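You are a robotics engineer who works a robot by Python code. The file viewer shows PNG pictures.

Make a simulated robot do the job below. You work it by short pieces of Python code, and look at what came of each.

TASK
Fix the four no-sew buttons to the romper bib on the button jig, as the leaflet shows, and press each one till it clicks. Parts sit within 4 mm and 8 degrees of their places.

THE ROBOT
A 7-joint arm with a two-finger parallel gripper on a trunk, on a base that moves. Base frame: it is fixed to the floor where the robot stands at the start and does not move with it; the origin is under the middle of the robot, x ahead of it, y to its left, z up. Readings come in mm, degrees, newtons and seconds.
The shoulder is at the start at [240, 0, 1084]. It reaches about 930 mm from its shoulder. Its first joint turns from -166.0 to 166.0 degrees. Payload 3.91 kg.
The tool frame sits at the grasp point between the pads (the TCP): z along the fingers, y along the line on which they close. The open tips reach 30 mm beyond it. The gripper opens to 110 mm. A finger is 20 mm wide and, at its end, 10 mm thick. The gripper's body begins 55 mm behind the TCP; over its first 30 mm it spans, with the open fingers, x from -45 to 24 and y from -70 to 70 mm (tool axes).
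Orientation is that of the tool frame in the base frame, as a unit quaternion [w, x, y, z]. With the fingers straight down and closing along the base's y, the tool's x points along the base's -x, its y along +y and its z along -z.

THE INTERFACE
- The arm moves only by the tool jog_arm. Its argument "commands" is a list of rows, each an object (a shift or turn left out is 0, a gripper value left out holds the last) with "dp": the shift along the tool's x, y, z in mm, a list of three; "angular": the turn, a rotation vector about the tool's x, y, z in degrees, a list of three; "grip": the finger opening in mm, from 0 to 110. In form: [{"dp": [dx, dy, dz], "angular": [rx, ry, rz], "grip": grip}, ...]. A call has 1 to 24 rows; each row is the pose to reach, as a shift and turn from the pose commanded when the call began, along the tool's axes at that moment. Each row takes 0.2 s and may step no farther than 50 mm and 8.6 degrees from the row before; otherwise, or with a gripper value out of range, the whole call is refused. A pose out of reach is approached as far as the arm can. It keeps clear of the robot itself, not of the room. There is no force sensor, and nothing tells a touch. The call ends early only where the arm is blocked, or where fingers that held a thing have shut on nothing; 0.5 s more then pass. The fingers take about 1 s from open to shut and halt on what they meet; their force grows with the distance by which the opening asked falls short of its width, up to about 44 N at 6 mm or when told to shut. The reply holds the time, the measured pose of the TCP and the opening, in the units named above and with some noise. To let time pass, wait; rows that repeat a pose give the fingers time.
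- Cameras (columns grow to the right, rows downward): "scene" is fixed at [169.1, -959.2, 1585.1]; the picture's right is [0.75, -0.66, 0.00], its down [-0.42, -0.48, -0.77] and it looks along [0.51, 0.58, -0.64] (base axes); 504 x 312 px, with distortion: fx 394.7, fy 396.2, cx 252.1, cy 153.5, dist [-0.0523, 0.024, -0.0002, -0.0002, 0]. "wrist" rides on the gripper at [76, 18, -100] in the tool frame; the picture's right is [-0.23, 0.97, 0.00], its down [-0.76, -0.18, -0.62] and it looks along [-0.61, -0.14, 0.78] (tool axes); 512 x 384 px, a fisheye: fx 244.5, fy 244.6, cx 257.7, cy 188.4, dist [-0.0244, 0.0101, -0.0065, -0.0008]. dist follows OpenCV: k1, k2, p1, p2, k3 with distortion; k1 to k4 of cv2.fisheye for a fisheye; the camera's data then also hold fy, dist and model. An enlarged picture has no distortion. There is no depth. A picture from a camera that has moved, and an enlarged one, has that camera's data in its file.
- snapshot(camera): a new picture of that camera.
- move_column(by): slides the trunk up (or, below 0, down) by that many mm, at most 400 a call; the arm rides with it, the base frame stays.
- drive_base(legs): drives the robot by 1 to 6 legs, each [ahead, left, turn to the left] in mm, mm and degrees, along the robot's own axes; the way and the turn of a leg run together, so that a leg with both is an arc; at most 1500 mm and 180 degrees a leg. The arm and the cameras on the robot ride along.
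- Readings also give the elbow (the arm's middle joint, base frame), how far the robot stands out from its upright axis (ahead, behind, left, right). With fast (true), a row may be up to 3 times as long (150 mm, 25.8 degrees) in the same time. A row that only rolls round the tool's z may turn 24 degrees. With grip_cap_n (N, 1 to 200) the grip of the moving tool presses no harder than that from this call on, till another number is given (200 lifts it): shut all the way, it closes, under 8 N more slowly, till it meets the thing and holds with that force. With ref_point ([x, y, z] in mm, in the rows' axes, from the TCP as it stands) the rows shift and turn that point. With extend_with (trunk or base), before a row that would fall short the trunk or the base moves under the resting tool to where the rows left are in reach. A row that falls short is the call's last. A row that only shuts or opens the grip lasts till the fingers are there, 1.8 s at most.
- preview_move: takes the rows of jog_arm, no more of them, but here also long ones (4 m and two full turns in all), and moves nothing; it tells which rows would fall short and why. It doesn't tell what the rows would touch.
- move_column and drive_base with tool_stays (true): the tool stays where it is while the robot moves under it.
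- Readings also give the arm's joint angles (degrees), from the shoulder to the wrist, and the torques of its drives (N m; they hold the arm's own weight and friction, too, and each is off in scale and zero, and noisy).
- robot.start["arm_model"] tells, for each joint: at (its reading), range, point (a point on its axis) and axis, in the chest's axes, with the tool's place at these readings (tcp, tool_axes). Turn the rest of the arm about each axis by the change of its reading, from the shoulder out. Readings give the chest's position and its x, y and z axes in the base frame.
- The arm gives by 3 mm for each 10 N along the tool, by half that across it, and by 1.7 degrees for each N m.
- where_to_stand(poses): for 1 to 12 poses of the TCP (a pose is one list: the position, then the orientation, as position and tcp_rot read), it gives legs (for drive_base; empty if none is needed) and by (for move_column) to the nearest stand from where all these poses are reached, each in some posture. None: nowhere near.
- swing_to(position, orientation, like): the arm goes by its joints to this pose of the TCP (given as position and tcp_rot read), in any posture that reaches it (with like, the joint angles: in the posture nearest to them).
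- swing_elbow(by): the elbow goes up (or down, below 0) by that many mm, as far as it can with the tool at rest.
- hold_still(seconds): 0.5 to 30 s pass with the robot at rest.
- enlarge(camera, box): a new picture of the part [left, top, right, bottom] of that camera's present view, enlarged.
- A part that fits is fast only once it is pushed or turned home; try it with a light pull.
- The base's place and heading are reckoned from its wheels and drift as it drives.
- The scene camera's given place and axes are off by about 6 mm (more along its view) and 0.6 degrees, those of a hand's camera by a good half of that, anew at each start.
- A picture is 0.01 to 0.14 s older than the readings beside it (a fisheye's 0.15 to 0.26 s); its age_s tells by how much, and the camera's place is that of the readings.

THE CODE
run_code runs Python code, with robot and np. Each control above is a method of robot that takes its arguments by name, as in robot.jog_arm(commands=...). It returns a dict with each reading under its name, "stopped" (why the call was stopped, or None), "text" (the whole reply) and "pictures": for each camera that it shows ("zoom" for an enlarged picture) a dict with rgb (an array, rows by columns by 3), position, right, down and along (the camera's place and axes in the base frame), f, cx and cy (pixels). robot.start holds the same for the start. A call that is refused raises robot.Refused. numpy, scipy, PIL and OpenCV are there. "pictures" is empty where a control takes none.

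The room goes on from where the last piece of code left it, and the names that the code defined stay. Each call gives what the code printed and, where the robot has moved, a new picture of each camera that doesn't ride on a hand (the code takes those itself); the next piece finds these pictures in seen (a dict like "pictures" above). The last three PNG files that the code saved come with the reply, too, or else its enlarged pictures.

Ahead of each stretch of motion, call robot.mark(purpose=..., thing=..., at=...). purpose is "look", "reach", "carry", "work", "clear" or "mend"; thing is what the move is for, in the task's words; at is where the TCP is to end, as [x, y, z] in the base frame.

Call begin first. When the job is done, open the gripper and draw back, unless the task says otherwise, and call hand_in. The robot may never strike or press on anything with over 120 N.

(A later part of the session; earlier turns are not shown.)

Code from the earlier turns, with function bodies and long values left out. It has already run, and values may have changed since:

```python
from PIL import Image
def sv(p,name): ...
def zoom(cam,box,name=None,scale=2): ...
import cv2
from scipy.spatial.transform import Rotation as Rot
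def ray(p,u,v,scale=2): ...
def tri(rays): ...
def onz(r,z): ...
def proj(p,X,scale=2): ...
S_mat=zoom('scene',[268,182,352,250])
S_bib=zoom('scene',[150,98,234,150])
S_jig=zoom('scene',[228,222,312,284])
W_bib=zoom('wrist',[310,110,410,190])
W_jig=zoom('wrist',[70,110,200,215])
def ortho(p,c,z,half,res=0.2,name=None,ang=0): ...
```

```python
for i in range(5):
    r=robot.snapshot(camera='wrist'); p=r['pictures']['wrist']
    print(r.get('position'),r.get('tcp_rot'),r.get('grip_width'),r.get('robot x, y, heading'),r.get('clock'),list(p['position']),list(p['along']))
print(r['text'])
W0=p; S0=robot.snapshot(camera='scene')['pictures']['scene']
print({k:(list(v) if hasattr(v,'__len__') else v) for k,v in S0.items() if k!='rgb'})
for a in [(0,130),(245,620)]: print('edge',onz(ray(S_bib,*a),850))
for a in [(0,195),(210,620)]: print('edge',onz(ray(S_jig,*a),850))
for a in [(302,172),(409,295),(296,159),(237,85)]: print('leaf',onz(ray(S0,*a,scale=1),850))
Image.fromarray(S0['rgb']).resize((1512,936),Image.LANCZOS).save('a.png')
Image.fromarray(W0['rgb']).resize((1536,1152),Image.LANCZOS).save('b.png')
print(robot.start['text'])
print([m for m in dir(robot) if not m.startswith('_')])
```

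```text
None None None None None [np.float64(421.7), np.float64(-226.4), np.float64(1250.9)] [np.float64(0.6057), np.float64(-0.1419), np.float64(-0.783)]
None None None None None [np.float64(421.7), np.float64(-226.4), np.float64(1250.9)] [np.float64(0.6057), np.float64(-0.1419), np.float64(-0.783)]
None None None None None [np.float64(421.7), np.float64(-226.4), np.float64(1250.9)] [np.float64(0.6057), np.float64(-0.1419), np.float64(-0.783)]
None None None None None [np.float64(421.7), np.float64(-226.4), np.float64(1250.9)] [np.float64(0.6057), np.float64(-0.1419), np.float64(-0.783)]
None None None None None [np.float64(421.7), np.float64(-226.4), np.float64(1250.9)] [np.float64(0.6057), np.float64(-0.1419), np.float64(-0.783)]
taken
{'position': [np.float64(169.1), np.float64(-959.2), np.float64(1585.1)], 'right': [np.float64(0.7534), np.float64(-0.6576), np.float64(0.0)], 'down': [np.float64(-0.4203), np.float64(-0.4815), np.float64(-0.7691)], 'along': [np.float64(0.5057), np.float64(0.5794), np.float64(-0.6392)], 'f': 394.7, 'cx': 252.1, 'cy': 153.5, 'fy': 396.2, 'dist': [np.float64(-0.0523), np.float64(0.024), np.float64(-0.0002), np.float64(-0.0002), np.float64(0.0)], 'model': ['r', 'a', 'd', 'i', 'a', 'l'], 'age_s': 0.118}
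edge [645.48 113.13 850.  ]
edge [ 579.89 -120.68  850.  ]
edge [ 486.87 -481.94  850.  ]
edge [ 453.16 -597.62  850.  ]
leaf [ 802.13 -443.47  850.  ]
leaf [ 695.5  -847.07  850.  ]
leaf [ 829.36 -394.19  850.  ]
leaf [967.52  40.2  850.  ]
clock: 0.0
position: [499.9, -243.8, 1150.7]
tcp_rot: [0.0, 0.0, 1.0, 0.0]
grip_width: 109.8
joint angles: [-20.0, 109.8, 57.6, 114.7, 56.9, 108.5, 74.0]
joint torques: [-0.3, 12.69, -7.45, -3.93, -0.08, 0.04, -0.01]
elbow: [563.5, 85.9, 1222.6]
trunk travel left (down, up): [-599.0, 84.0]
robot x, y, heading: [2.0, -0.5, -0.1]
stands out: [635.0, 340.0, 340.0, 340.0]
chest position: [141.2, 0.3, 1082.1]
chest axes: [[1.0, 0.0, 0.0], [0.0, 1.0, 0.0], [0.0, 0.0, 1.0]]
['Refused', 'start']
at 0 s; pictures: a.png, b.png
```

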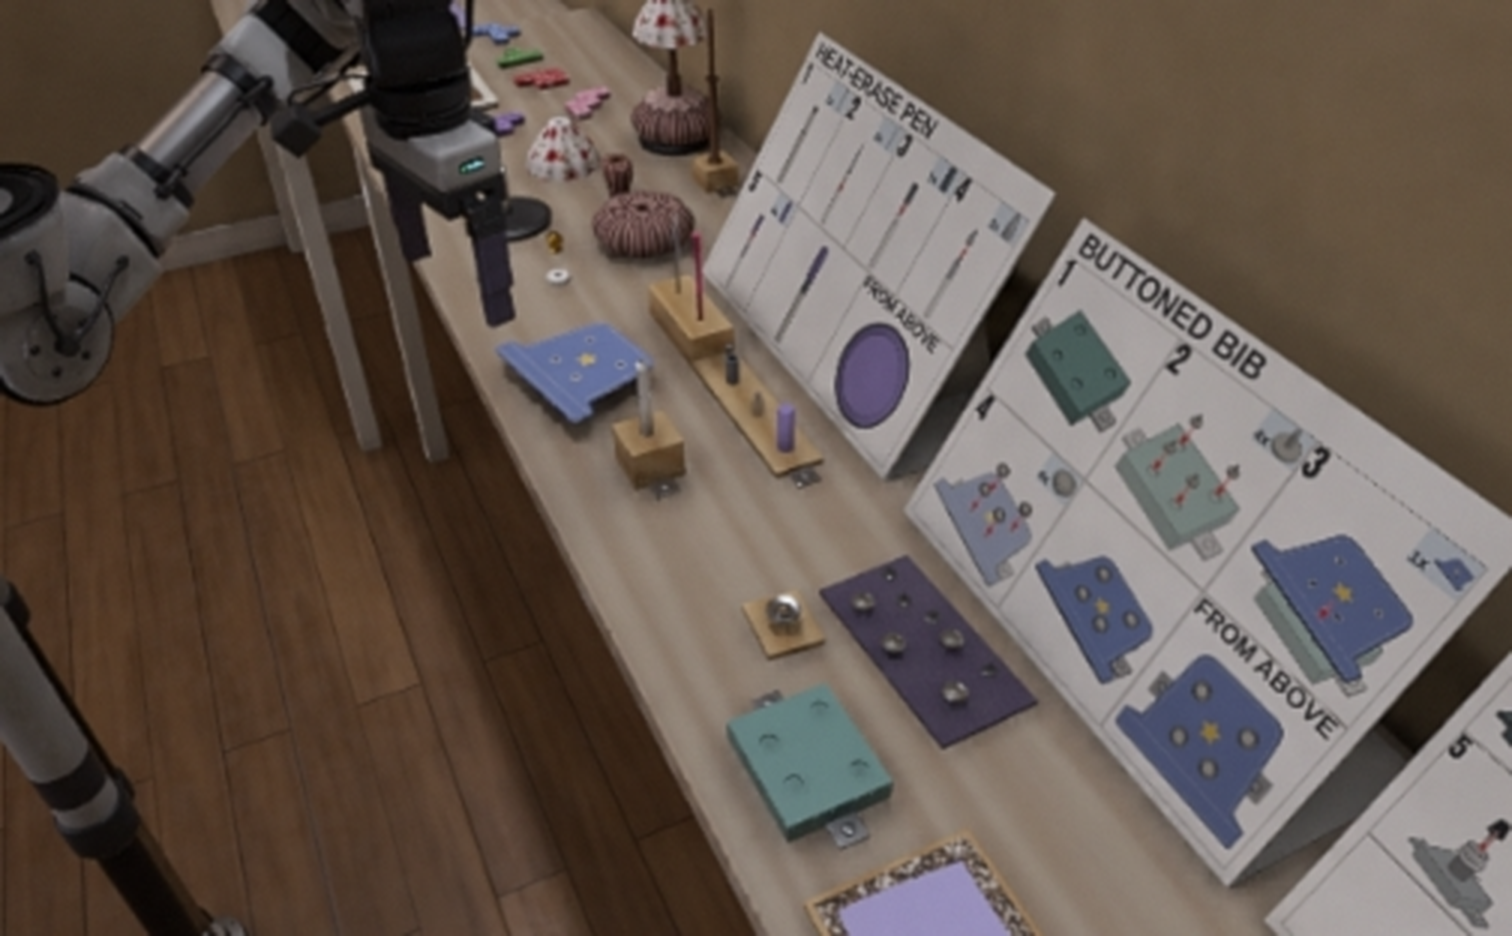

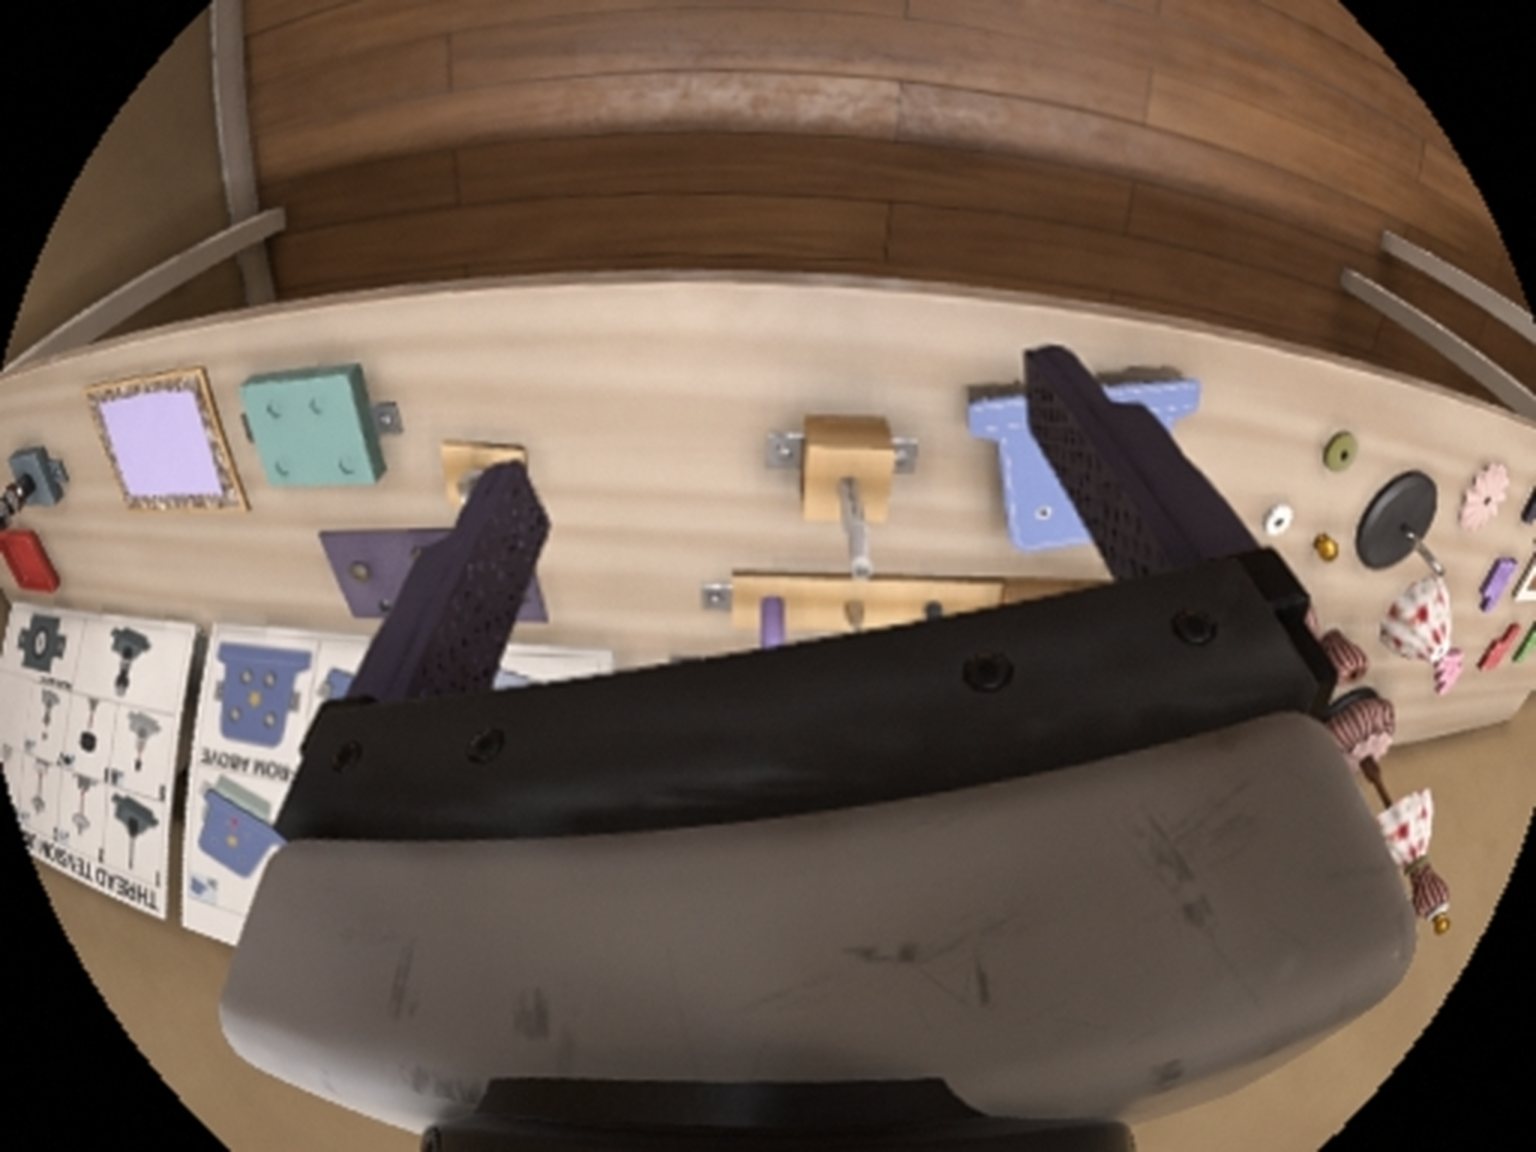

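```python
from scipy.optimize import least_squares
AM=robot.start['arm_model']; q0=np.array(AM['at']); QR=np.array(AM['range'])
AX=np.array(AM['axis']);AX/=np.linalg.norm(AX,axis=1)[:,None];PT=np.array(AM['point'])
def Rz(a): return Rot.from_euler('z',a,degrees=True).as_matrix()
def fk(q,base=(0,0,0,1083.),jac=False):
    R=Rz(base[2]); t=np.array([base[0],base[1],base[3]])+R@np.array([140.,0,0])
    ax=[];pt=[]
    for i in range(7):
        ax.append(R@AX[i]);pt.append(R@PT[i]+t)
        Ri=Rot.from_rotvec(AX[i]*np.radians(q[i]-q0[i])).as_matrix()
        t=t+R@(PT[i]-Ri@PT[i]);R=R@Ri
    P=R@np.array(AM['tcp'])+t; RR=R@np.array(AM['tool_axes']).T
    if jac:
        J=np.array([np.r_[np.cross(a,P-p),a*200] for a,p in zip(ax,pt)]).T
        return P,RR,J,pt
    return P,RR
def ik(P,R,q,base,it=30,null=0.0):
    q=np.array(q,float)
    for k in range(it):
        p,r,J,pt=fk(q,base,True)
        e=np.r_[P-p,200*Rot.from_matrix(R@r.T).as_rotvec()]
        Ji=J.T@np.linalg.inv(J@J.T+25*np.eye(6))
        dq=np.degrees(Ji@e)
        if null and k<3:
            s=(q-QR.mean(1))/((QR[:,1]-QR[:,0])/2); dq+=(np.eye(7)-Ji@J)@(-null*s**5)
        q=np.clip(q+np.clip(dq,-10,10),QR[:,0],QR[:,1])
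        if k>3 and np.linalg.norm(e)<0.1:break
    return q,np.linalg.norm(e),pt[3]
def Rdown(yaw): return Rz(yaw)@np.diag([-1.,1,-1])
def Rhor(yaw,up=1): return Rz(yaw)@np.array([[0,up,0],[0,0,up],[1.,0,0]]).T
def track(q,base,poses,n=15):
    out=[]
    for P,R in poses:
        p,r=fk(q,base); rv=Rot.from_matrix(R@r.T).as_rotvec(); worst=0;mm=99
        for s in np.linspace(0,1,n+1)[1:]:
            q,e,el=ik(p+(np.array(P)-p)*s,Rot.from_rotvec(rv*s).as_matrix()@r,q,base,null=5);worst=max(worst,e);mm=min(mm,np.minimum(q-QR[:,0],QR[:,1]-q).min())
        out.append((q.copy(),worst,mm,el))
    return out
for base in [(0,-300,-15,1083),(-80,-250,-15,1083),(-30,-230,-15,1083),(-60,-300,-15,1000),(-60,-300,-15,900)]:
  for up in (1,-1):
    poses=[((735,-500,885),Rdown(-15)),((710,-620,885),Rdown(-15)),((518,-598,905),Rdown(-15)),((540,-75,880),Rhor(-3,up)),((622,-77,878),Rhor(-3,up)),((560,-77,1000),Rhor(-3,up)),((470,-565,900),Rhor(-15,up)),((470,-565,872),Rhor(-15,up)),((430,-555,872),Rhor(-15,up))]
    print(base,up)
    for o in track(q0,base,poses): print('   ',o[0].round(0),round(o[1],1),round(o[2]),o[3].round(0))
```

```text
(0, -300, -15, 1083) 1
    [-49.  94.  92.  99.  87.  87. 130.] 0.0 8 [ 549. -190. 1104.]
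    [-33.  95.  93.  94.  86.  86. 120.] 0.0 28 [ 583. -282. 1110.]
    [-40.  98.  89. 129.  83.  85.  91.] 0.0 18 [ 569. -241. 1134.]
    [-87. 124. 147. 147. 164.  95. 101.] 242.9 0 [ 346.  -68. 1260.]
    [-100.  120.  147.  147.  164.   81.  115.] 327.3 0 [ 278.  -39. 1239.]
    [-116.  124.  147.  147.  164.   84.  108.] 428.5 0 [ 192.  -49. 1260.]
    [ 36. 115. 147. 147. 124. 115.  72.] 206.3 0 [ 429. -637. 1211.]
    [ 39. 110. 147. 147. 123. 115.  69.] 137.3 0 [ 422. -655. 1179.]
    [ 50. 107. 147. 147. 108. 115.  58.] 124.6 0 [ 364. -690. 1162.]
(0, -300, -15, 1083) -1
    [-49.  94.  92.  99.  87.  87. 130.] 0.0 8 [ 549. -190. 1104.]
    [-33.  95.  93.  94.  86.  86. 120.] 0.0 28 [ 583. -282. 1110.]
    [-40.  98.  89. 129.  83.  85.  91.] 0.0 18 [ 569. -241. 1134.]
    [-164.   56.  114.  129.   55.   20.  164.] 119.5 0 [  -0. -185.  870.]
    [-150.   50.  107.  123.   79.   15.  142.] 0.0 0 [  66. -146.  844.]
    [-155.   68.   97.  137.   81.   13.  120.] 0.0 9 [   2. -120.  942.]
    [-164.   46.  147.  147.  164.   24.   84.] 276.3 0 [  36. -222.  813.]
    [-164.   46.  147.  147.  164.   20.   92.] 269.0 0 [  39. -224.  810.]
    [-164.   54.  147.  147.  164.   14.  108.] 296.1 0 [   7. -204.  848.]
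(-80, -250, -15, 1083) 1
    [-35.  93.  93.  75.  87.  88. 140.] 0.0 8 [ 502. -223. 1099.]
    [-20.  93.  94.  68.  86.  88. 132.] 0.0 27 [ 513. -317. 1100.]
    [-33.  97.  91. 111.  84.  87. 102.] 0.0 27 [ 503. -237. 1128.]
    [-79. 123. 147. 147. 164.  91. 107.] 218.7 0 [ 309.  -35. 1255.]
    [-73. 121. 147. 138. 164.  84. 105.] 214.6 0 [ 339.  -49. 1245.]
    [-136.   77.  101.  138.  164.   16.  172.] 300.0 0 [  1.   5. 995.]
    [  9. 115. 147. 143. 157. 115. 105.] 358.6 0 [ 453. -467. 1210.]
    [  9. 110. 147. 140. 160. 115. 106.] 66.2 0 [ 464. -470. 1175.]
    [ 24. 112. 147. 145. 142. 115.  89.] 106.2 0 [ 408. -545. 1188.]
(-80, -250, -15, 1083) -1
    [-35.  93.  93.  75.  87.  88. 140.] 0.0 8 [ 502. -223. 1099.]
    [-20.  93.  94.  68.  86.  88. 132.] 0.0 27 [ 513. -317. 1100.]
    [-33.  97.  91. 111.  84.  87. 102.] 0.0 27 [ 503. -237. 1128.]
    [-148.   57.  115.  130.  122.    5.   98.] 19.1 0 [-26. -76. 874.]
    [-136.   41.  102.  121.  124.   16.  104.] 0.0 16 [ 64. -96. 807.]
    [-139.   41.   87.  137.  121.   35.   95.] 0.0 10 [ 49. -98. 810.]
    [-164.   33.  147.  147.  164.   29.   54.] 302.1 0 [  14. -207.  766.]
    [-164.   33.  147.  147.  164.   25.   62.] 293.4 0 [  14. -207.  765.]
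    [-164.   38.  147.  147.  164.   24.   72.] 288.5 0 [  -8. -194.  781.]
(-30, -230, -15, 1083) 1
    [-37.  93.  93.  87.  86.  88. 130.] 0.0 8 [ 548. -190. 1103.]
    [-21.  94.  94.  78.  85.  87. 123.] 0.0 27 [ 563. -290. 1105.]
    [-29.  98.  91. 116.  83.  86.  93.] 0.0 26 [ 556. -239. 1131.]
    [-62. 124. 147. 147. 164. 105.  96.] 182.0 0 [ 432.  -76. 1260.]
    [-75. 122. 147. 147. 164.  90. 109.] 214.0 0 [ 377.  -24. 1251.]
    [-95. 124. 147. 147. 164.  89. 108.] 333.9 0 [ 276.   15. 1260.]
    [ 26. 117. 147. 144. 137. 115.  92.] 147.3 0 [ 441. -526. 1221.]
    [ 27. 112. 147. 141. 138. 115.  90.] 85.5 0 [ 443. -539. 1191.]
    [ 39. 112. 147. 144. 124. 115.  79.] 96.0 0 [ 389. -582. 1191.]
(-30, -230, -15, 1083) -1
    [-37.  93.  93.  87.  86.  88. 130.] 0.0 8 [ 548. -190. 1103.]
    [-21.  94.  94.  78.  85.  87. 123.] 0.0 27 [ 563. -290. 1105.]
    [-29.  98.  91. 116.  83.  86.  93.] 0.0 26 [ 556. -239. 1131.]
    [-156.   64.  122.  136.  126.   -1.   95.] 112.9 0 [-25. -72. 908.]
    [-147.   45.  113.  129.  125.   14.  102.] 0.0 8 [ 61. -90. 818.]
    [-152.   50.   98.  145.  121.   27.   90.] 0.0 2 [ 26. -78. 850.]
    [-164.   38.  147.  147.  164.   28.   59.] 333.1 0 [  41. -173.  782.]
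    [-164.   38.  147.  147.  164.   24.   68.] 322.0 0 [  43. -174.  780.]
    [-164.   43.  147.  147.  164.   22.   82.] 324.9 0 [  21. -161.  798.]
(-60, -300, -15, 1000) 1
    [-43.  99.  87.  83.  82.  94. 140.] 0.0 7 [ 502. -225. 1057.]
    [-29. 100.  89.  78.  80.  93. 130.] 0.0 21 [ 524. -311. 1064.]
    [-42. 103.  81. 118.  74.  92. 103.] 0.0 21 [ 499. -237. 1089.]
    [-146.   74.  105.  131.  164.   -0.  172.] 158.4 0 [-26. -79. 893.]
    [-131.   72.  101.  124.  164.    8.  172.] 156.9 0 [ 56. -40. 882.]
    [-140.   90.   90.  134.  164.    6.  172.] 84.2 0 [ -6. -47. 998.]
    [-164.   46.  147.  147.  164.   47.  172.] 476.8 0 [ -24. -222.  731.]
    [-164.   43.  147.  147.  164.   38.  172.] 437.8 0 [ -10. -230.  716.]
    [-164.   50.  147.  147.  164.   36.  172.] 448.1 0 [ -38. -214.  745.]
(-60, -300, -15, 1000) -1
    [-43.  99.  87.  83.  82.  94. 140.] 0.0 7 [ 502. -225. 1057.]
    [-29. 100.  89.  78.  80.  93. 130.] 0.0 21 [ 524. -311. 1064.]
    [-42. 103.  81. 118.  74.  92. 103.] 0.0 21 [ 499. -237. 1089.]
    [-151.   43.   93.  131.   97.   32.  119.] 26.4 0 [  22. -169.  734.]
    [-132.   43.   86.  123.  111.   28.  107.] 0.0 14 [  90. -128.  737.]
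    [-129.   45.   65.  134.  108.   45.   95.] 0.0 13 [  91. -107.  756.]
    [-164.   40.  147.  147.  164.   41.   50.] 330.8 0 [   3. -238.  705.]
    [-164.   39.  147.  147.  164.   36.   55.] 295.9 0 [   8. -241.  701.]
    [-164.   46.  147.  147.  164.   32.   68.] 301.8 0 [ -23. -223.  729.]
(-60, -300, -15, 900) 1
    [-41. 106.  81.  76.  76. 103. 142.] 0.0 7 [ 497. -242. 1004.]
    [-27. 107.  84.  71.  75. 101. 133.] 0.0 13 [ 514. -326. 1012.]
    [-41. 110.  71. 110.  64. 100. 105.] 0.0 14 [ 487. -246. 1034.]
    [-144.   87.   92.  135.  164.    3.  172.] 96.8 0 [-26. -60. 881.]
    [-129.   86.   92.  127.  164.   11.  172.] 98.2 0 [ 59. -19. 875.]
    [-141.  104.   78.  131.  164.    3.  172.] 21.6 0 [ -6. -61. 991.]
    [-164.  101.  147.  147.  164.   61.  172.] 778.8 0 [-127. -160.  876.]
    [-164.   87.  147.  147.  164.   63.  172.] 707.2 0 [-118. -165.  809.]
    [-164.   93.  147.  147.  164.   47.  172.] 685.2 0 [-128. -160.  887.]
(-60, -300, -15, 900) -1
    [-41. 106.  81.  76.  76. 103. 142.] 0.0 7 [ 497. -242. 1004.]
    [-27. 107.  84.  71.  75. 101. 133.] 0.0 13 [ 514. -326. 1012.]
    [-41. 110.  71. 110.  64. 100. 105.] 0.0 14 [ 487. -246. 1034.]
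    [-128.   32.   58.  135.  107.   56.  104.] 0.0 1 [ 118. -158.  606.]
    [-109.   33.   50.  127.  117.   53.  102.] 0.0 12 [ 185. -144.  612.]
    [-107.   48.   36.  131.  110.   63.   87.] 0.0 16 [183. -74. 682.]
    [-50. -66.  82. 147. 164.  39. 167.] 436.5 0 [ -77. -577.  749.]
    [-51. -66.  77. 147. 164.  37. 165.] 164.6 0 [ -71. -582.  746.]
    [-36. -66.  70. 147. 164.  27. 167.] 202.9 0 [-119. -510.  743.]
at 0 s; pictures: none, as the robot has not moved
```

```python
nn=np.array([0.9655,-0.2605]);tt=np.array([0.2605,0.9655])
for a in [(243,5),(255,200),(272,298),(285,222),(1385,240),(1343,280)]:
    X=onz(ray(W0,*a,scale=3),0);print('floor',X,X[:2]@nn,X[:2]@tt)
def quat(R): 
    x,y,z,w=Rot.from_matrix(R).as_quat(); return [float(w),float(x),float(y),float(z)]
def mkposes(up): return [((735,-500,885),Rdown(-15)),((710,-620,885),Rdown(-15)),((518,-598,905),Rdown(-15)),((518,-500,1020),Rdown(-15)),((540,-75,900),Rhor(-3,up)),((622,-77,878),Rhor(-3,up)),((580,-77,990),Rhor(-3,up)),((500,-400,990),Rhor(-10,up)),((470,-565,900),Rhor(-15,up)),((470,-565,872),Rhor(-15,up)),((435,-555,872),Rhor(-15,up))]
for up in (1,-1):
    print(robot.where_to_stand(poses=[list(map(float,P))+quat(R) for P,R in mkposes(up)])['text'])
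import time;t0=time.time()
for n_,t_,h,z in [(230,-450,10,1083),(230,-500,15,1083),(230,-550,20,1083),(200,-450,10,1083),(200,-500,15,1083),(230,-450,10,1160),(230,-520,15,1160),(200,-400,10,1160),(200,-480,10,1160)]:
  sh=n_*nn+t_*tt; b=sh-240*np.array([np.cos(np.radians(h)),np.sin(np.radians(h))]); base=(b[0],b[1],h,z)
  for up in (1,-1):
    o=track(q0,base,mkposes(up),n=10)
    print(n_,t_,np.array(base).round(),up,[(round(a[1]),round(a[2])) for a in o])
print(time.time()-t0)
```

```text
floor [ -137.87 -1111.87     0.  ] 156.52502045275338 -1109.4297437941948
floor [  265.68 -1233.3      0.  ] 577.7891806724451 -1121.543731655389
floor [  473.21 -1292.19     0.  ] 793.4975070888889 -1124.3429109667015
floor [  342.65 -1181.73     0.  ] 638.671588726393 -1051.6999292808682
floor [ 816.15 1035.41    0.  ] 518.2691813565788 1212.3004234002744
floor [909.41 903.02   0.  ] 642.8004866193403 1108.7679384477112
legs: [[-150.0, -600.0, 0.0], [0.0, 0.0, 30.0]]
by: 0.0
legs: None
by: None
230 -450 [-132. -536.   10. 1083.] 1 [(0, 7), (0, 14), (0, 27), (0, 19), (165, 0), (174, 0), (126, 0), (205, 0), (369, 0), (131, 0), (166, 0)]
230 -450 [-132. -536.   10. 1083.] -1 [(0, 7), (0, 14), (0, 27), (0, 19), (0, 23), (0, 20), (0, 22), (36, 0), (180, 0), (201, 0), (205, 0)]
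230 -500 [-140. -605.   15. 1083.] 1 [(0, 6), (0, 7), (0, 23), (0, 18), (157, 0), (164, 0), (120, 0), (161, 0), (420, 0), (147, 0), (178, 0)]
230 -500 [-140. -605.   15. 1083.] -1 [(0, 6), (0, 7), (0, 23), (0, 18), (0, 17), (0, 12), (0, 15), (0, 3), (25, 0), (0, 0), (22, 0)]
230 -550 [-147. -673.   20. 1083.] 1 [(6, 0), (0, 2), (0, 17), (0, 18), (147, 0), (151, 0), (114, 0), (149, 0), (331, 0), (320, 0), (309, 0)]
230 -550 [-147. -673.   20. 1083.] -1 [(6, 0), (0, 2), (0, 17), (0, 18), (0, 11), (0, 4), (0, 7), (0, 10), (0, 1), (0, 1), (0, 1)]
200 -450 [-160. -528.   10. 1083.] 1 [(0, 7), (0, 9), (0, 24), (0, 18), (166, 0), (175, 0), (126, 0), (184, 0), (313, 0), (112, 0), (137, 0)]
200 -450 [-160. -528.   10. 1083.] -1 [(0, 7), (0, 9), (0, 24), (0, 18), (0, 25), (0, 20), (0, 22), (3, 0), (125, 0), (182, 0), (201, 0)]
200 -500 [-169. -597.   15. 1083.] 1 [(0, 1), (0, 3), (0, 19), (0, 18), (158, 0), (165, 0), (121, 0), (159, 0), (360, 0), (125, 0), (151, 0)]
200 -500 [-169. -597.   15. 1083.] -1 [(0, 1), (0, 3), (0, 19), (0, 18), (0, 18), (0, 12), (0, 14), (0, 6), (0, 1), (0, 1), (0, 1)]
230 -450 [-132. -536.   10. 1160.] 1 [(0, 8), (0, 14), (0, 28), (0, 25), (196, 0), (203, 0), (160, 0), (244, 0), (301, 0), (213, 0), (249, 0)]
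230 -450 [-132. -536.   10. 1160.] -1 [(0, 8), (0, 14), (0, 28), (0, 25), (0, 8), (0, 4), (0, 7), (0, 3), (0, 2), (0, 5), (0, 8)]
230 -520 [-145. -624.   15. 1160.] 1 [(0, 2), (0, 4), (0, 21), (0, 25), (179, 0), (181, 0), (148, 0), (206, 0), (344, 0), (319, 0), (320, 0)]
230 -520 [-145. -624.   15. 1160.] -1 [(0, 2), (0, 4), (0, 21), (0, 25), (0, 1), (11, 0), (0, 2), (0, 11), (0, 8), (0, 8), (0, 7)]
200 -400 [-147. -480.   10. 1160.] 1 [(0, 8), (0, 15), (0, 29), (0, 25), (208, 0), (216, 0), (168, 0), (319, 0), (183, 0), (153, 0), (193, 0)]
200 -400 [-147. -480.   10. 1160.] -1 [(0, 8), (0, 15), (0, 29), (0, 25), (0, 13), (0, 9), (0, 13), (0, 1), (342, 0), (351, 0), (341, 0)]
200 -480 [-168. -557.   10. 1160.] 1 [(0, 3), (0, 5), (0, 21), (0, 25), (190, 0), (196, 0), (156, 0), (218, 0), (367, 0), (194, 0), (230, 0)]
200 -480 [-168. -557.   10. 1160.] -1 [(0, 3), (0, 5), (0, 21), (0, 25), (0, 5), (1, 0), (0, 3), (0, 9), (0, 7), (0, 10), (0, 11)]
15.608190298080444
at 0 s; pictures: scene
```

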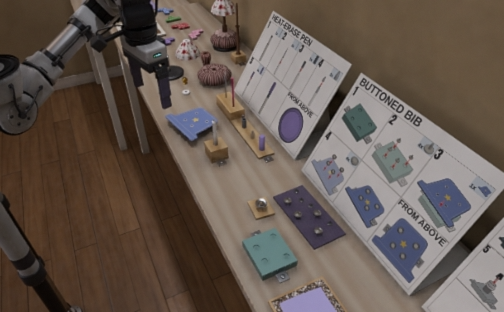

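```python
def mkB(up): return [((420,-200,1000),Rdown(-15)),((540,-75,900),Rhor(-3,up)),((622,-77,878),Rhor(-3,up)),((560,-77,960),Rhor(-3,up)),((470,-300,960),Rhor(-10,up)),((470,-565,900),Rhor(-15,up)),((470,-565,872),Rhor(-15,up)),((435,-555,872),Rhor(-15,up))]
def mkbase(n_,t_,h,z):
    sh=n_*nn+t_*tt; b=sh-240*np.array([np.cos(np.radians(h)),np.sin(np.radians(h))]); return (b[0],b[1],h,z)
for n_,t_,h,z in [(0,-350,0,1083),(-50,-350,0,1083),(50,-400,0,1083),(0,-400,0,1083),(-100,-300,0,1083),(50,-450,0,1083)]:
    base=mkbase(n_,t_,h,z)
    print(n_,t_,np.array(base).round())
    for o in track([-40,98,89,110,83,85,91],base,mkB(-1),n=10): print('   ',o[0].round(0),round(o[1],1),round(o[2]),o[3].round(0))
base=mkbase(280,-400,0,1083);print(base)
for o in track(q0,base,mkposes(1)[:4],n=10): print('   ',o[0].round(0),round(o[1],1),round(o[2]),o[3].round(0))
```

```text
0 -350 [-331. -338.    0. 1083.]
    [-63. 100.  82.  94.  79.  97. 163.] 0.0 9 [ 100.  -39. 1153.]
    [-80.  42.  70.  95. 123.  17. 106.] 0.0 13 [-16. -99. 822.]
    [-66.  52.  72.  76. 111.   5. 110.] 0.0 42 [ 56. -85. 871.]
    [-72.  43.  58.  95. 128.  26. 101.] 0.0 36 [  19. -102.  832.]
    [-65.  14.  58. 127. 155.  43.  96.] 0.0 9 [ -18. -253.  739.]
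    [ 94.  39. -90. 116. 164.  34. 143.] 90.8 0 [ -72. -568.  804.]
    [ 96.  37. -93. 113. 160.  30. 145.] 0.0 0 [ -78. -554.  793.]
    [ 105.   37. -101.  120.  159.   31.  145.] 0.0 4 [-112. -551.  791.]
-50 -350 [-379. -325.    0. 1083.]
    [-55. 101.  84.  83.  80.  97. 166.] 0.0 6 [  92.  -56. 1153.]
    [-70.  44.  65.  87. 126.  15. 103.] 0.0 11 [-20. -90. 835.]
    [-58.  61.  78.  64. 106.  -3. 105.] 0.0 39 [ 57. -73. 914.]
    [-62.  45.  53.  87. 130.  23. 101.] 0.0 34 [ 14. -99. 846.]
    [-49.  20.  47. 118. 159.  40.  92.] 0.0 5 [ -26. -233.  752.]
    [ 83.  41. -82. 106. 164.  32. 145.] 43.3 0 [ -76. -560.  816.]
    [ 84.  37. -82. 104. 161.  28. 145.] 0.0 0 [ -81. -543.  800.]
    [ 93.  36. -89. 111. 161.  30. 144.] 0.0 3 [-114. -539.  793.]
50 -400 [-296. -399.    0. 1083.]
    [-72. 100.  81.  97.  79.  98. 169.] 0.0 3 [  86.  -73. 1150.]
    [-87.  44.  71.  93.  98.  19. 128.] 0.0 7 [ -11. -144.  831.]
    [-70.  47.  62.  75.  83.  16. 146.] 0.0 26 [  68. -153.  848.]
    [-84.  51.  70.  94. 109.  19. 109.] 0.0 31 [   9. -116.  868.]
    [-91.  19.  76. 129. 142.  42.  99.] 0.0 18 [ -24. -271.  746.]
    [-77. -26.  82. 126. 164.  37. 129.] 0.0 0 [ -57. -556.  757.]
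    [-74. -28.  76. 123. 157.  35. 137.] 0.0 1 [ -68. -565.  762.]
    [-63. -30.  65. 129. 155.  35. 139.] 0.0 7 [-103. -563.  764.]
0 -400 [-344. -386.    0. 1083.]
    [-64. 100.  83.  87.  80.  98. 170.] 0.0 2 [  82.  -84. 1151.]
    [-78.  47.  69.  86.  99.  15. 125.] 0.0 6 [ -17. -125.  848.]
    [-58.  48.  53.  65.  79.  16. 153.] 0.0 19 [  68. -160.  860.]
    [-74.  52.  65.  86. 112.  18. 109.] 0.0 24 [   7. -112.  875.]
    [-73.  22.  63. 122. 147.  40.  96.] 0.0 17 [ -30. -252.  755.]
    [ 52.   8. -36. 118. 164.  34.  93.] 73.0 0 [ -39. -434.  731.]
    [ 90.  22. -84. 114. 164.  31. 126.] 8.5 0 [ -68. -524.  751.]
    [ 102.   28. -100.  121.  158.   34.  137.] 0.0 1 [-104. -553.  762.]
-100 -300 [-415. -264.    0. 1083.]
    [-45. 101.  85.  76.  80.  97. 163.] 0.0 9 [ 100.  -39. 1154.]
    [-58.  41.  57.  85. 144.  17.  91.] 0.0 15 [-18. -68. 822.]
    [-44.  52.  55.  61. 124.   5. 105.] 0.0 21 [ 56. -78. 875.]
    [-45.  40.  37.  85. 141.  27. 102.] 0.0 23 [ 21. -99. 827.]
    [-14.  19.  17. 112. 164.  41.  95.] 12.8 0 [ -28. -236.  754.]
    [ 79.  50. -79.  94. 164.  25. 154.] 29.0 0 [ -86. -531.  856.]
    [ 78.  45. -77.  91. 162.  21. 151.] 0.0 0 [ -88. -510.  833.]
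    [ 86.  43. -83.  99. 162.  23. 150.] 0.0 2 [-121. -511.  825.]
50 -450 [-309. -448.    0. 1083.]
    [-72.  96.  78.  89.  84. 102. 172.] 14.2 0 [  76. -119. 1126.]
    [-80.  44.  60.  83.  86.  26. 144.] 0.0 4 [   4. -195.  835.]
    [-61.  47.  44.  63.  77.  26. 160.] 0.0 12 [  89. -217.  854.]
    [-75.  48.  54.  84.  96.  28. 130.] 0.0 16 [  29. -184.  856.]
    [-88.  24.  69. 124. 132.  40. 105.] 0.0 23 [ -31. -293.  758.]
    [-79. -10.  84. 126. 164.  37. 113.] 0.1 0 [ -46. -514.  728.]
    [-76. -18.  76. 123. 154.  36. 130.] 0.0 2 [ -61. -558.  739.]
    [-64. -22.  62. 129. 150.  38. 135.] 0.0 10 [ -94. -571.  744.]
(np.float64(-73.85999999999996), np.float64(-459.14), 0, 1083)
    [-39.  92.  91.  87.  88.  89. 147.] 0.0 8 [ 466. -258. 1093.]
    [-27.  94.  93.  88.  86.  87. 135.] 0.0 26 [ 501. -325. 1104.]
    [-43.  98.  89. 128.  83.  86. 110.] 0.0 19 [ 452. -243. 1131.]
    [-60. 103.  72. 128.  69.  96. 124.] 0.0 18 [ 369. -174. 1175.]
at 0 s; pictures: none, as the robot has not moved
```

```python
def show(p,name,gain=1,gamma=1,scale=2):
    a=np.clip((p['rgb']/255.*gain),0,1)**gamma*255
    im=Image.fromarray(a.astype('u1')); im.resize((im.width*scale,im.height*scale),Image.LANCZOS).save(name)
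def zavg(cam,box,n=3):
    ps=[zoom(cam,box) for i in range(n)]; p=dict(ps[0]); p['rgb']=np.mean([q['rgb'] for q in ps],0).astype('f4'); return p
FL0=zavg('wrist',[115,140,200,225]);FR0=zavg('wrist',[325,105,410,190])
show(FL0,'a.png',2.5,.8);show(FR0,'b.png',2.5,.8)
SG0=zavg('scene',[110,62,194,114]);show(SG0,'c.png',2,.8)
print(FL0['f'],FR0['f'],SG0['f'])
```

```text
1169.9 1059.9 2334.9
at 0 s; pictures: a.png, b.png, c.png
```

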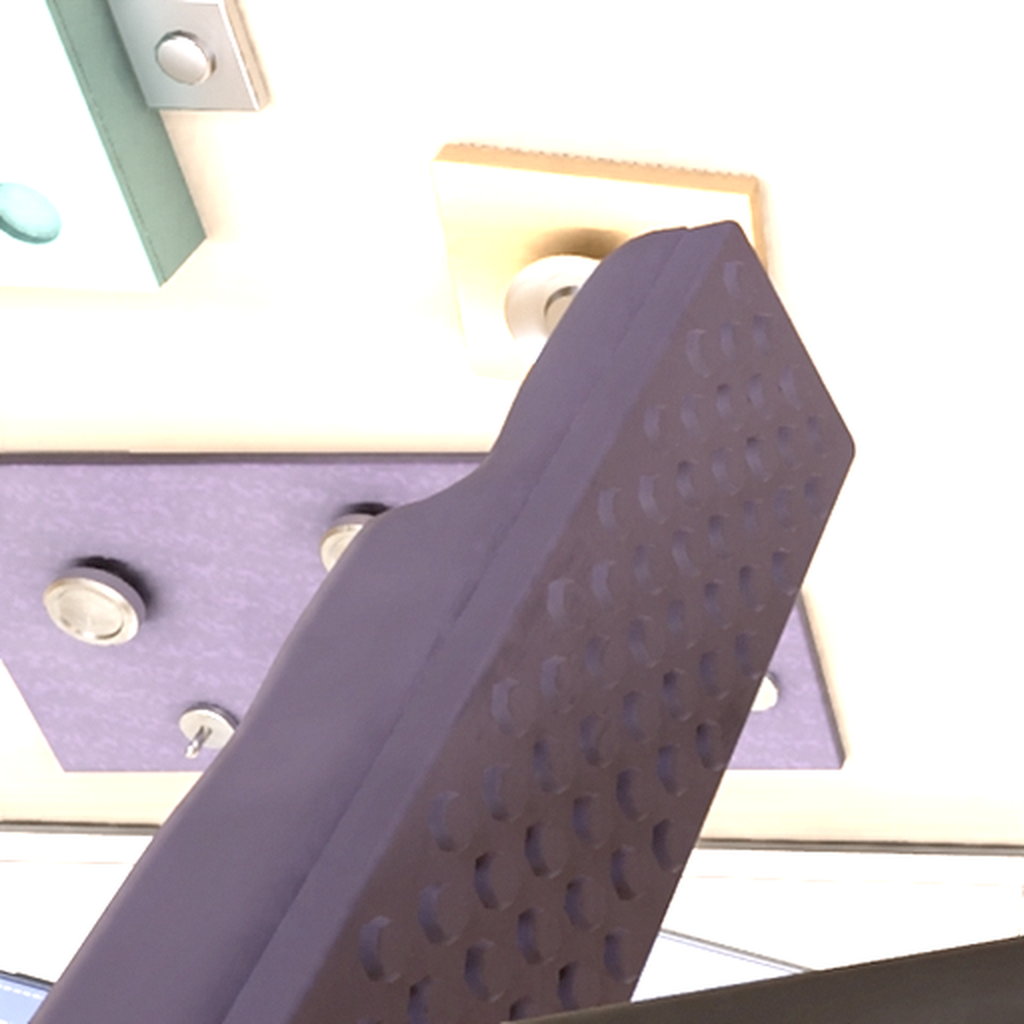

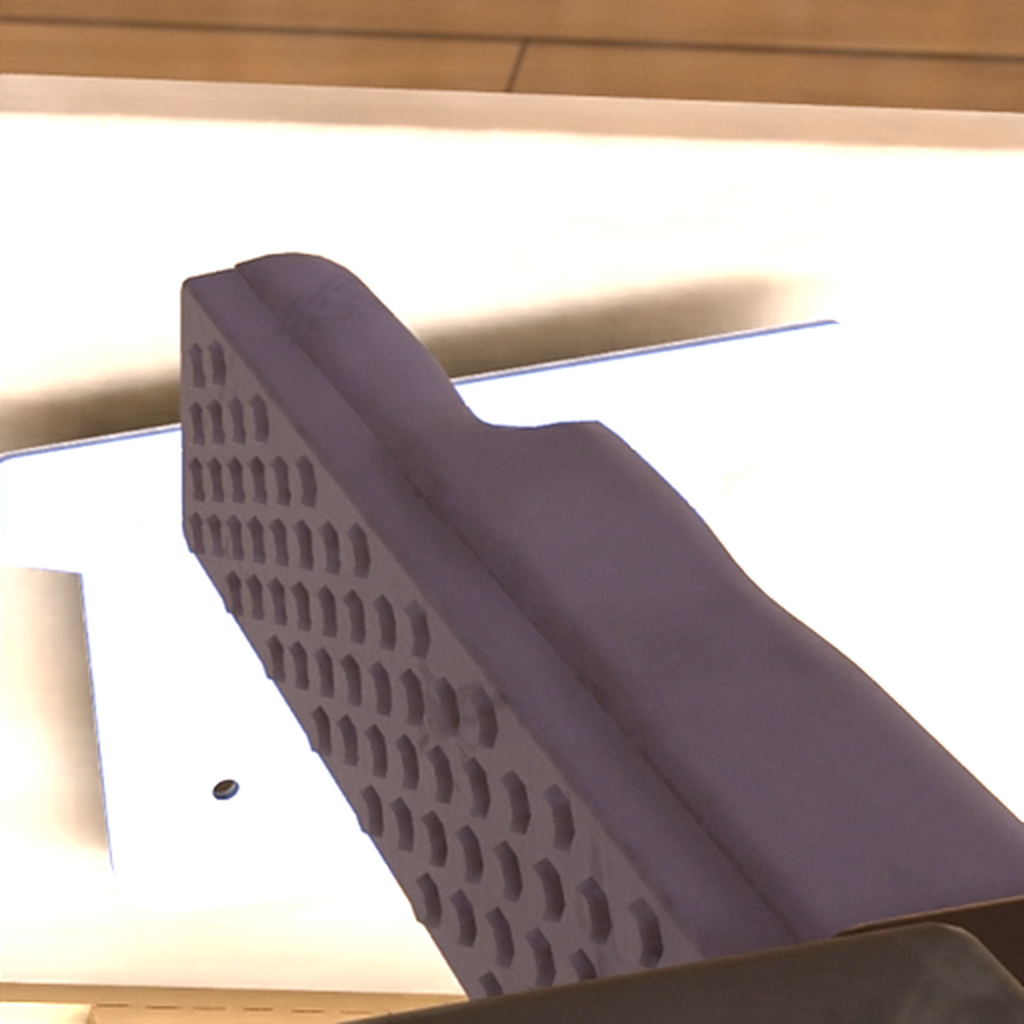

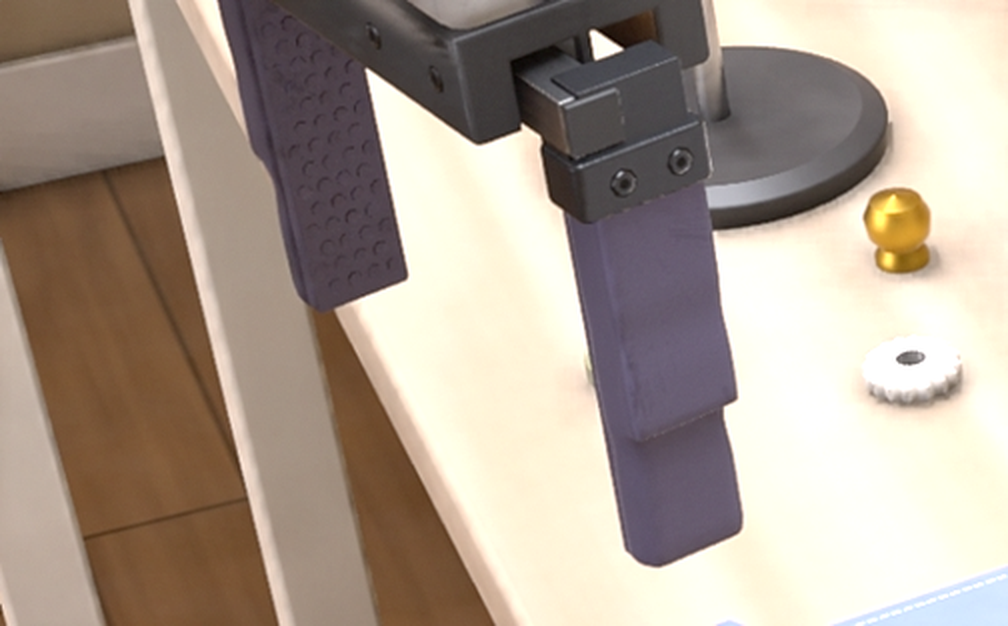

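```python
def Rcam(p):
    M=np.array([p['right'],p['down'],p['along']]).T; U,s,Vt=np.linalg.svd(M); return U@Vt
P0=np.array(robot.start['position']);R0=Rdown(0)
print(R0.T@(W0['position']-P0)); print((R0.T@Rcam(W0)).round(4).tolist())
fo=[(FL0,(735,218),(10,-55,30)),(FL0,(856,450),(-10,-55,30)),(FR0,(182,279),(10,55,30)),(FR0,(183,541),(-10,55,30))]
for p,uv,X in fo:
    o,d=ray(p,*uv); d=R0.T@d; o=np.array([76,18,-100.]); print(X,o+d*(30-o[2])/d[2])
for X in [(10,55,30),(-10,55,30),(10,-65,30),(-10,-65,30),(10,-55,30)]: print(X,proj(SG0,P0+R0@X))
for a in [(378,84),(421,164),(511,215),(686,380)]: print('tack',onz(ray(S_mat,*a),856))
for a in [(296,166),(389,292),(568,282),(577,443)]: print('cap',onz(ray(S_mat,*a),863))
print('knob',onz(ray(S_mat,53,190),880))
```

```text
[  78.2   17.4 -100.2]
[[-0.2285, -0.7622, -0.6057], [0.9735, -0.1791, -0.1419], [-0.0004, -0.622, 0.783]]
(10, -55, 30) [ 16.11 -51.35  30.  ]
(-10, -55, 30) [ -2.31 -51.4   30.  ]
(10, 55, 30) [16.38 54.3  30.  ]
(-10, 55, 30) [-2.28 54.27 30.  ]
(10, 55, 30) [330.36 323.25]
(-10, 55, 30) [422.31 288.84]
(10, -65, 30) [657.55 582.28]
(-10, -65, 30) [753.14 541.95]
(10, -55, 30) [628.22 559.06]
tack [ 732.45 -488.91  856.  ]
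tack [ 718.96 -518.37  856.  ]
tack [ 723.54 -547.67  856.  ]
tack [ 714.68 -616.96  856.  ]
cap [ 687.34 -500.61  863.  ]
cap [ 673.48 -549.05  863.  ]
cap [ 711.75 -577.81  863.  ]
cap [ 672.73 -615.53  863.  ]
knob [ 620.31 -475.14  880.  ]
at 0 s; pictures: none, as the robot has not moved
```

```python
robot.mark(purpose='reach',thing='first button tack',at=[430,-674,1150])
r=robot.drive_base(legs=[[-70,-430,0]]); print(r['text'])
W1=robot.snapshot(camera='wrist')['pictures']['wrist']; print(W1['position'],list(W1['along']),list(W1['right'])); show(W1,'a.png')
last=r
```

```text
clock: 4.0
position: [425.0, -678.5, 1150.6]
tcp_rot: [0.0, 0.002, 1.0, 0.0]
grip_width: 109.8
joint angles: [-20.0, 109.8, 57.6, 114.7, 56.9, 108.5, 74.0]
joint torques: [-0.36, 12.27, -7.58, -3.75, -0.06, -0.01, 0.0]
elbow: [491.3, -349.3, 1222.6]
trunk travel left (down, up): [-599.0, 84.0]
robot x, y, heading: [-73.9, -429.1, -0.2]
stands out: [635.0, 340.0, 340.0, 340.0]
chest position: [67.1, -432.3, 1082.9]
chest axes: [[1.0, -0.0036, -0.0002], [0.0036, 1.0, -0.0003], [0.0002, 0.0003, 1.0]]
[ 348.8 -659.7 1249.7] [np.float64(0.6066), np.float64(-0.1445), np.float64(-0.7818)] [np.float64(0.2319), np.float64(0.9727), np.float64(0.0001)]
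at 4 s; pictures: scene, a.png
```

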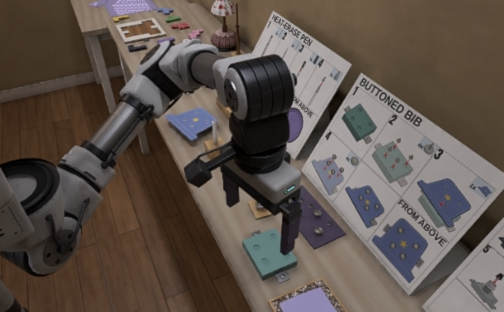

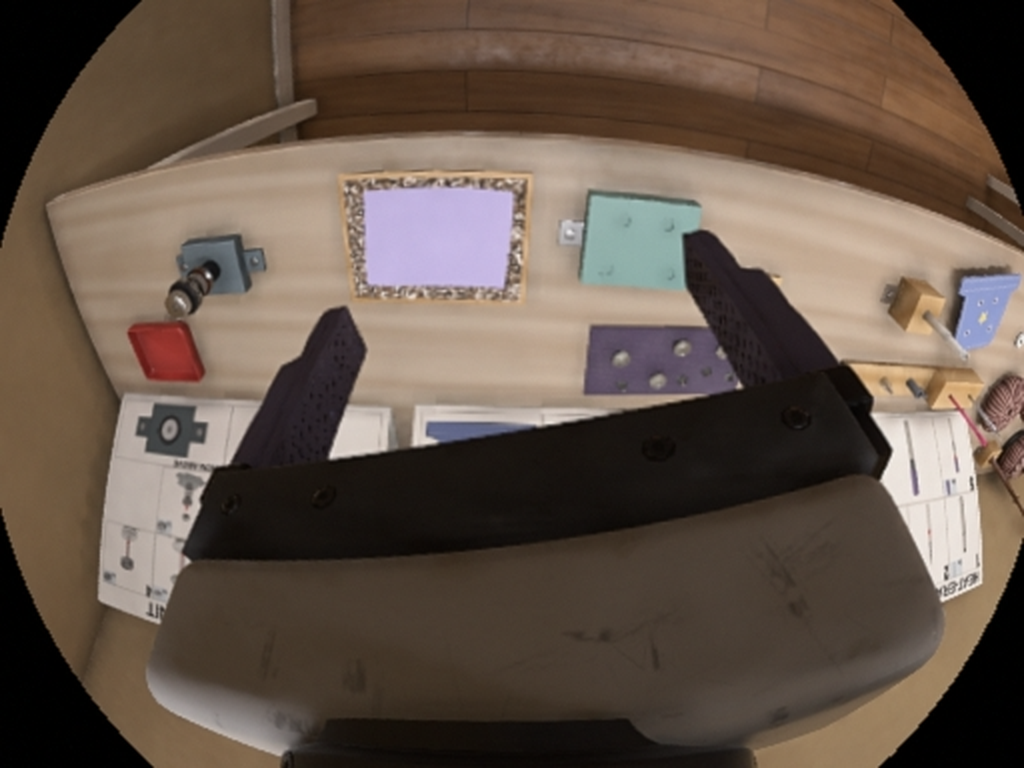

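```python
def pose(r):
    w,x,y,z=r['tcp_rot']; return np.array(r['position'],float),Rot.from_quat([x,y,z,w]).as_matrix()
LOG=[robot.start,r]
def tag(p): p['k']=len(LOG)-1; return p
W1_jig=tag(zavg('wrist',[275,85,360,160]));W1_mat=tag(zavg('wrist',[288,140,373,220]))
SG1=tag(zavg('scene',[205,175,325,258]))
for p in (W_jig,W_bib,FL0,FR0,SG0,W0): p['k']=0
W1['k']=1
show(W1_jig,'a.png',1.3);show(W1_mat,'b.png',1.5);show(SG1,'c.png',2,.8)
print(W1_jig['position'],W1_mat['position'],r['tcp_rot'],r['joint angles'])
```

```text
[ 348.8 -659.7 1249.7] [ 348.8 -659.7 1249.7] [0.0, 0.002, 1.0, 0.0] [-20.0, 109.8, 57.6, 114.7, 56.9, 108.5, 74.0]
at 4 s; pictures: a.png, b.png, c.png
```

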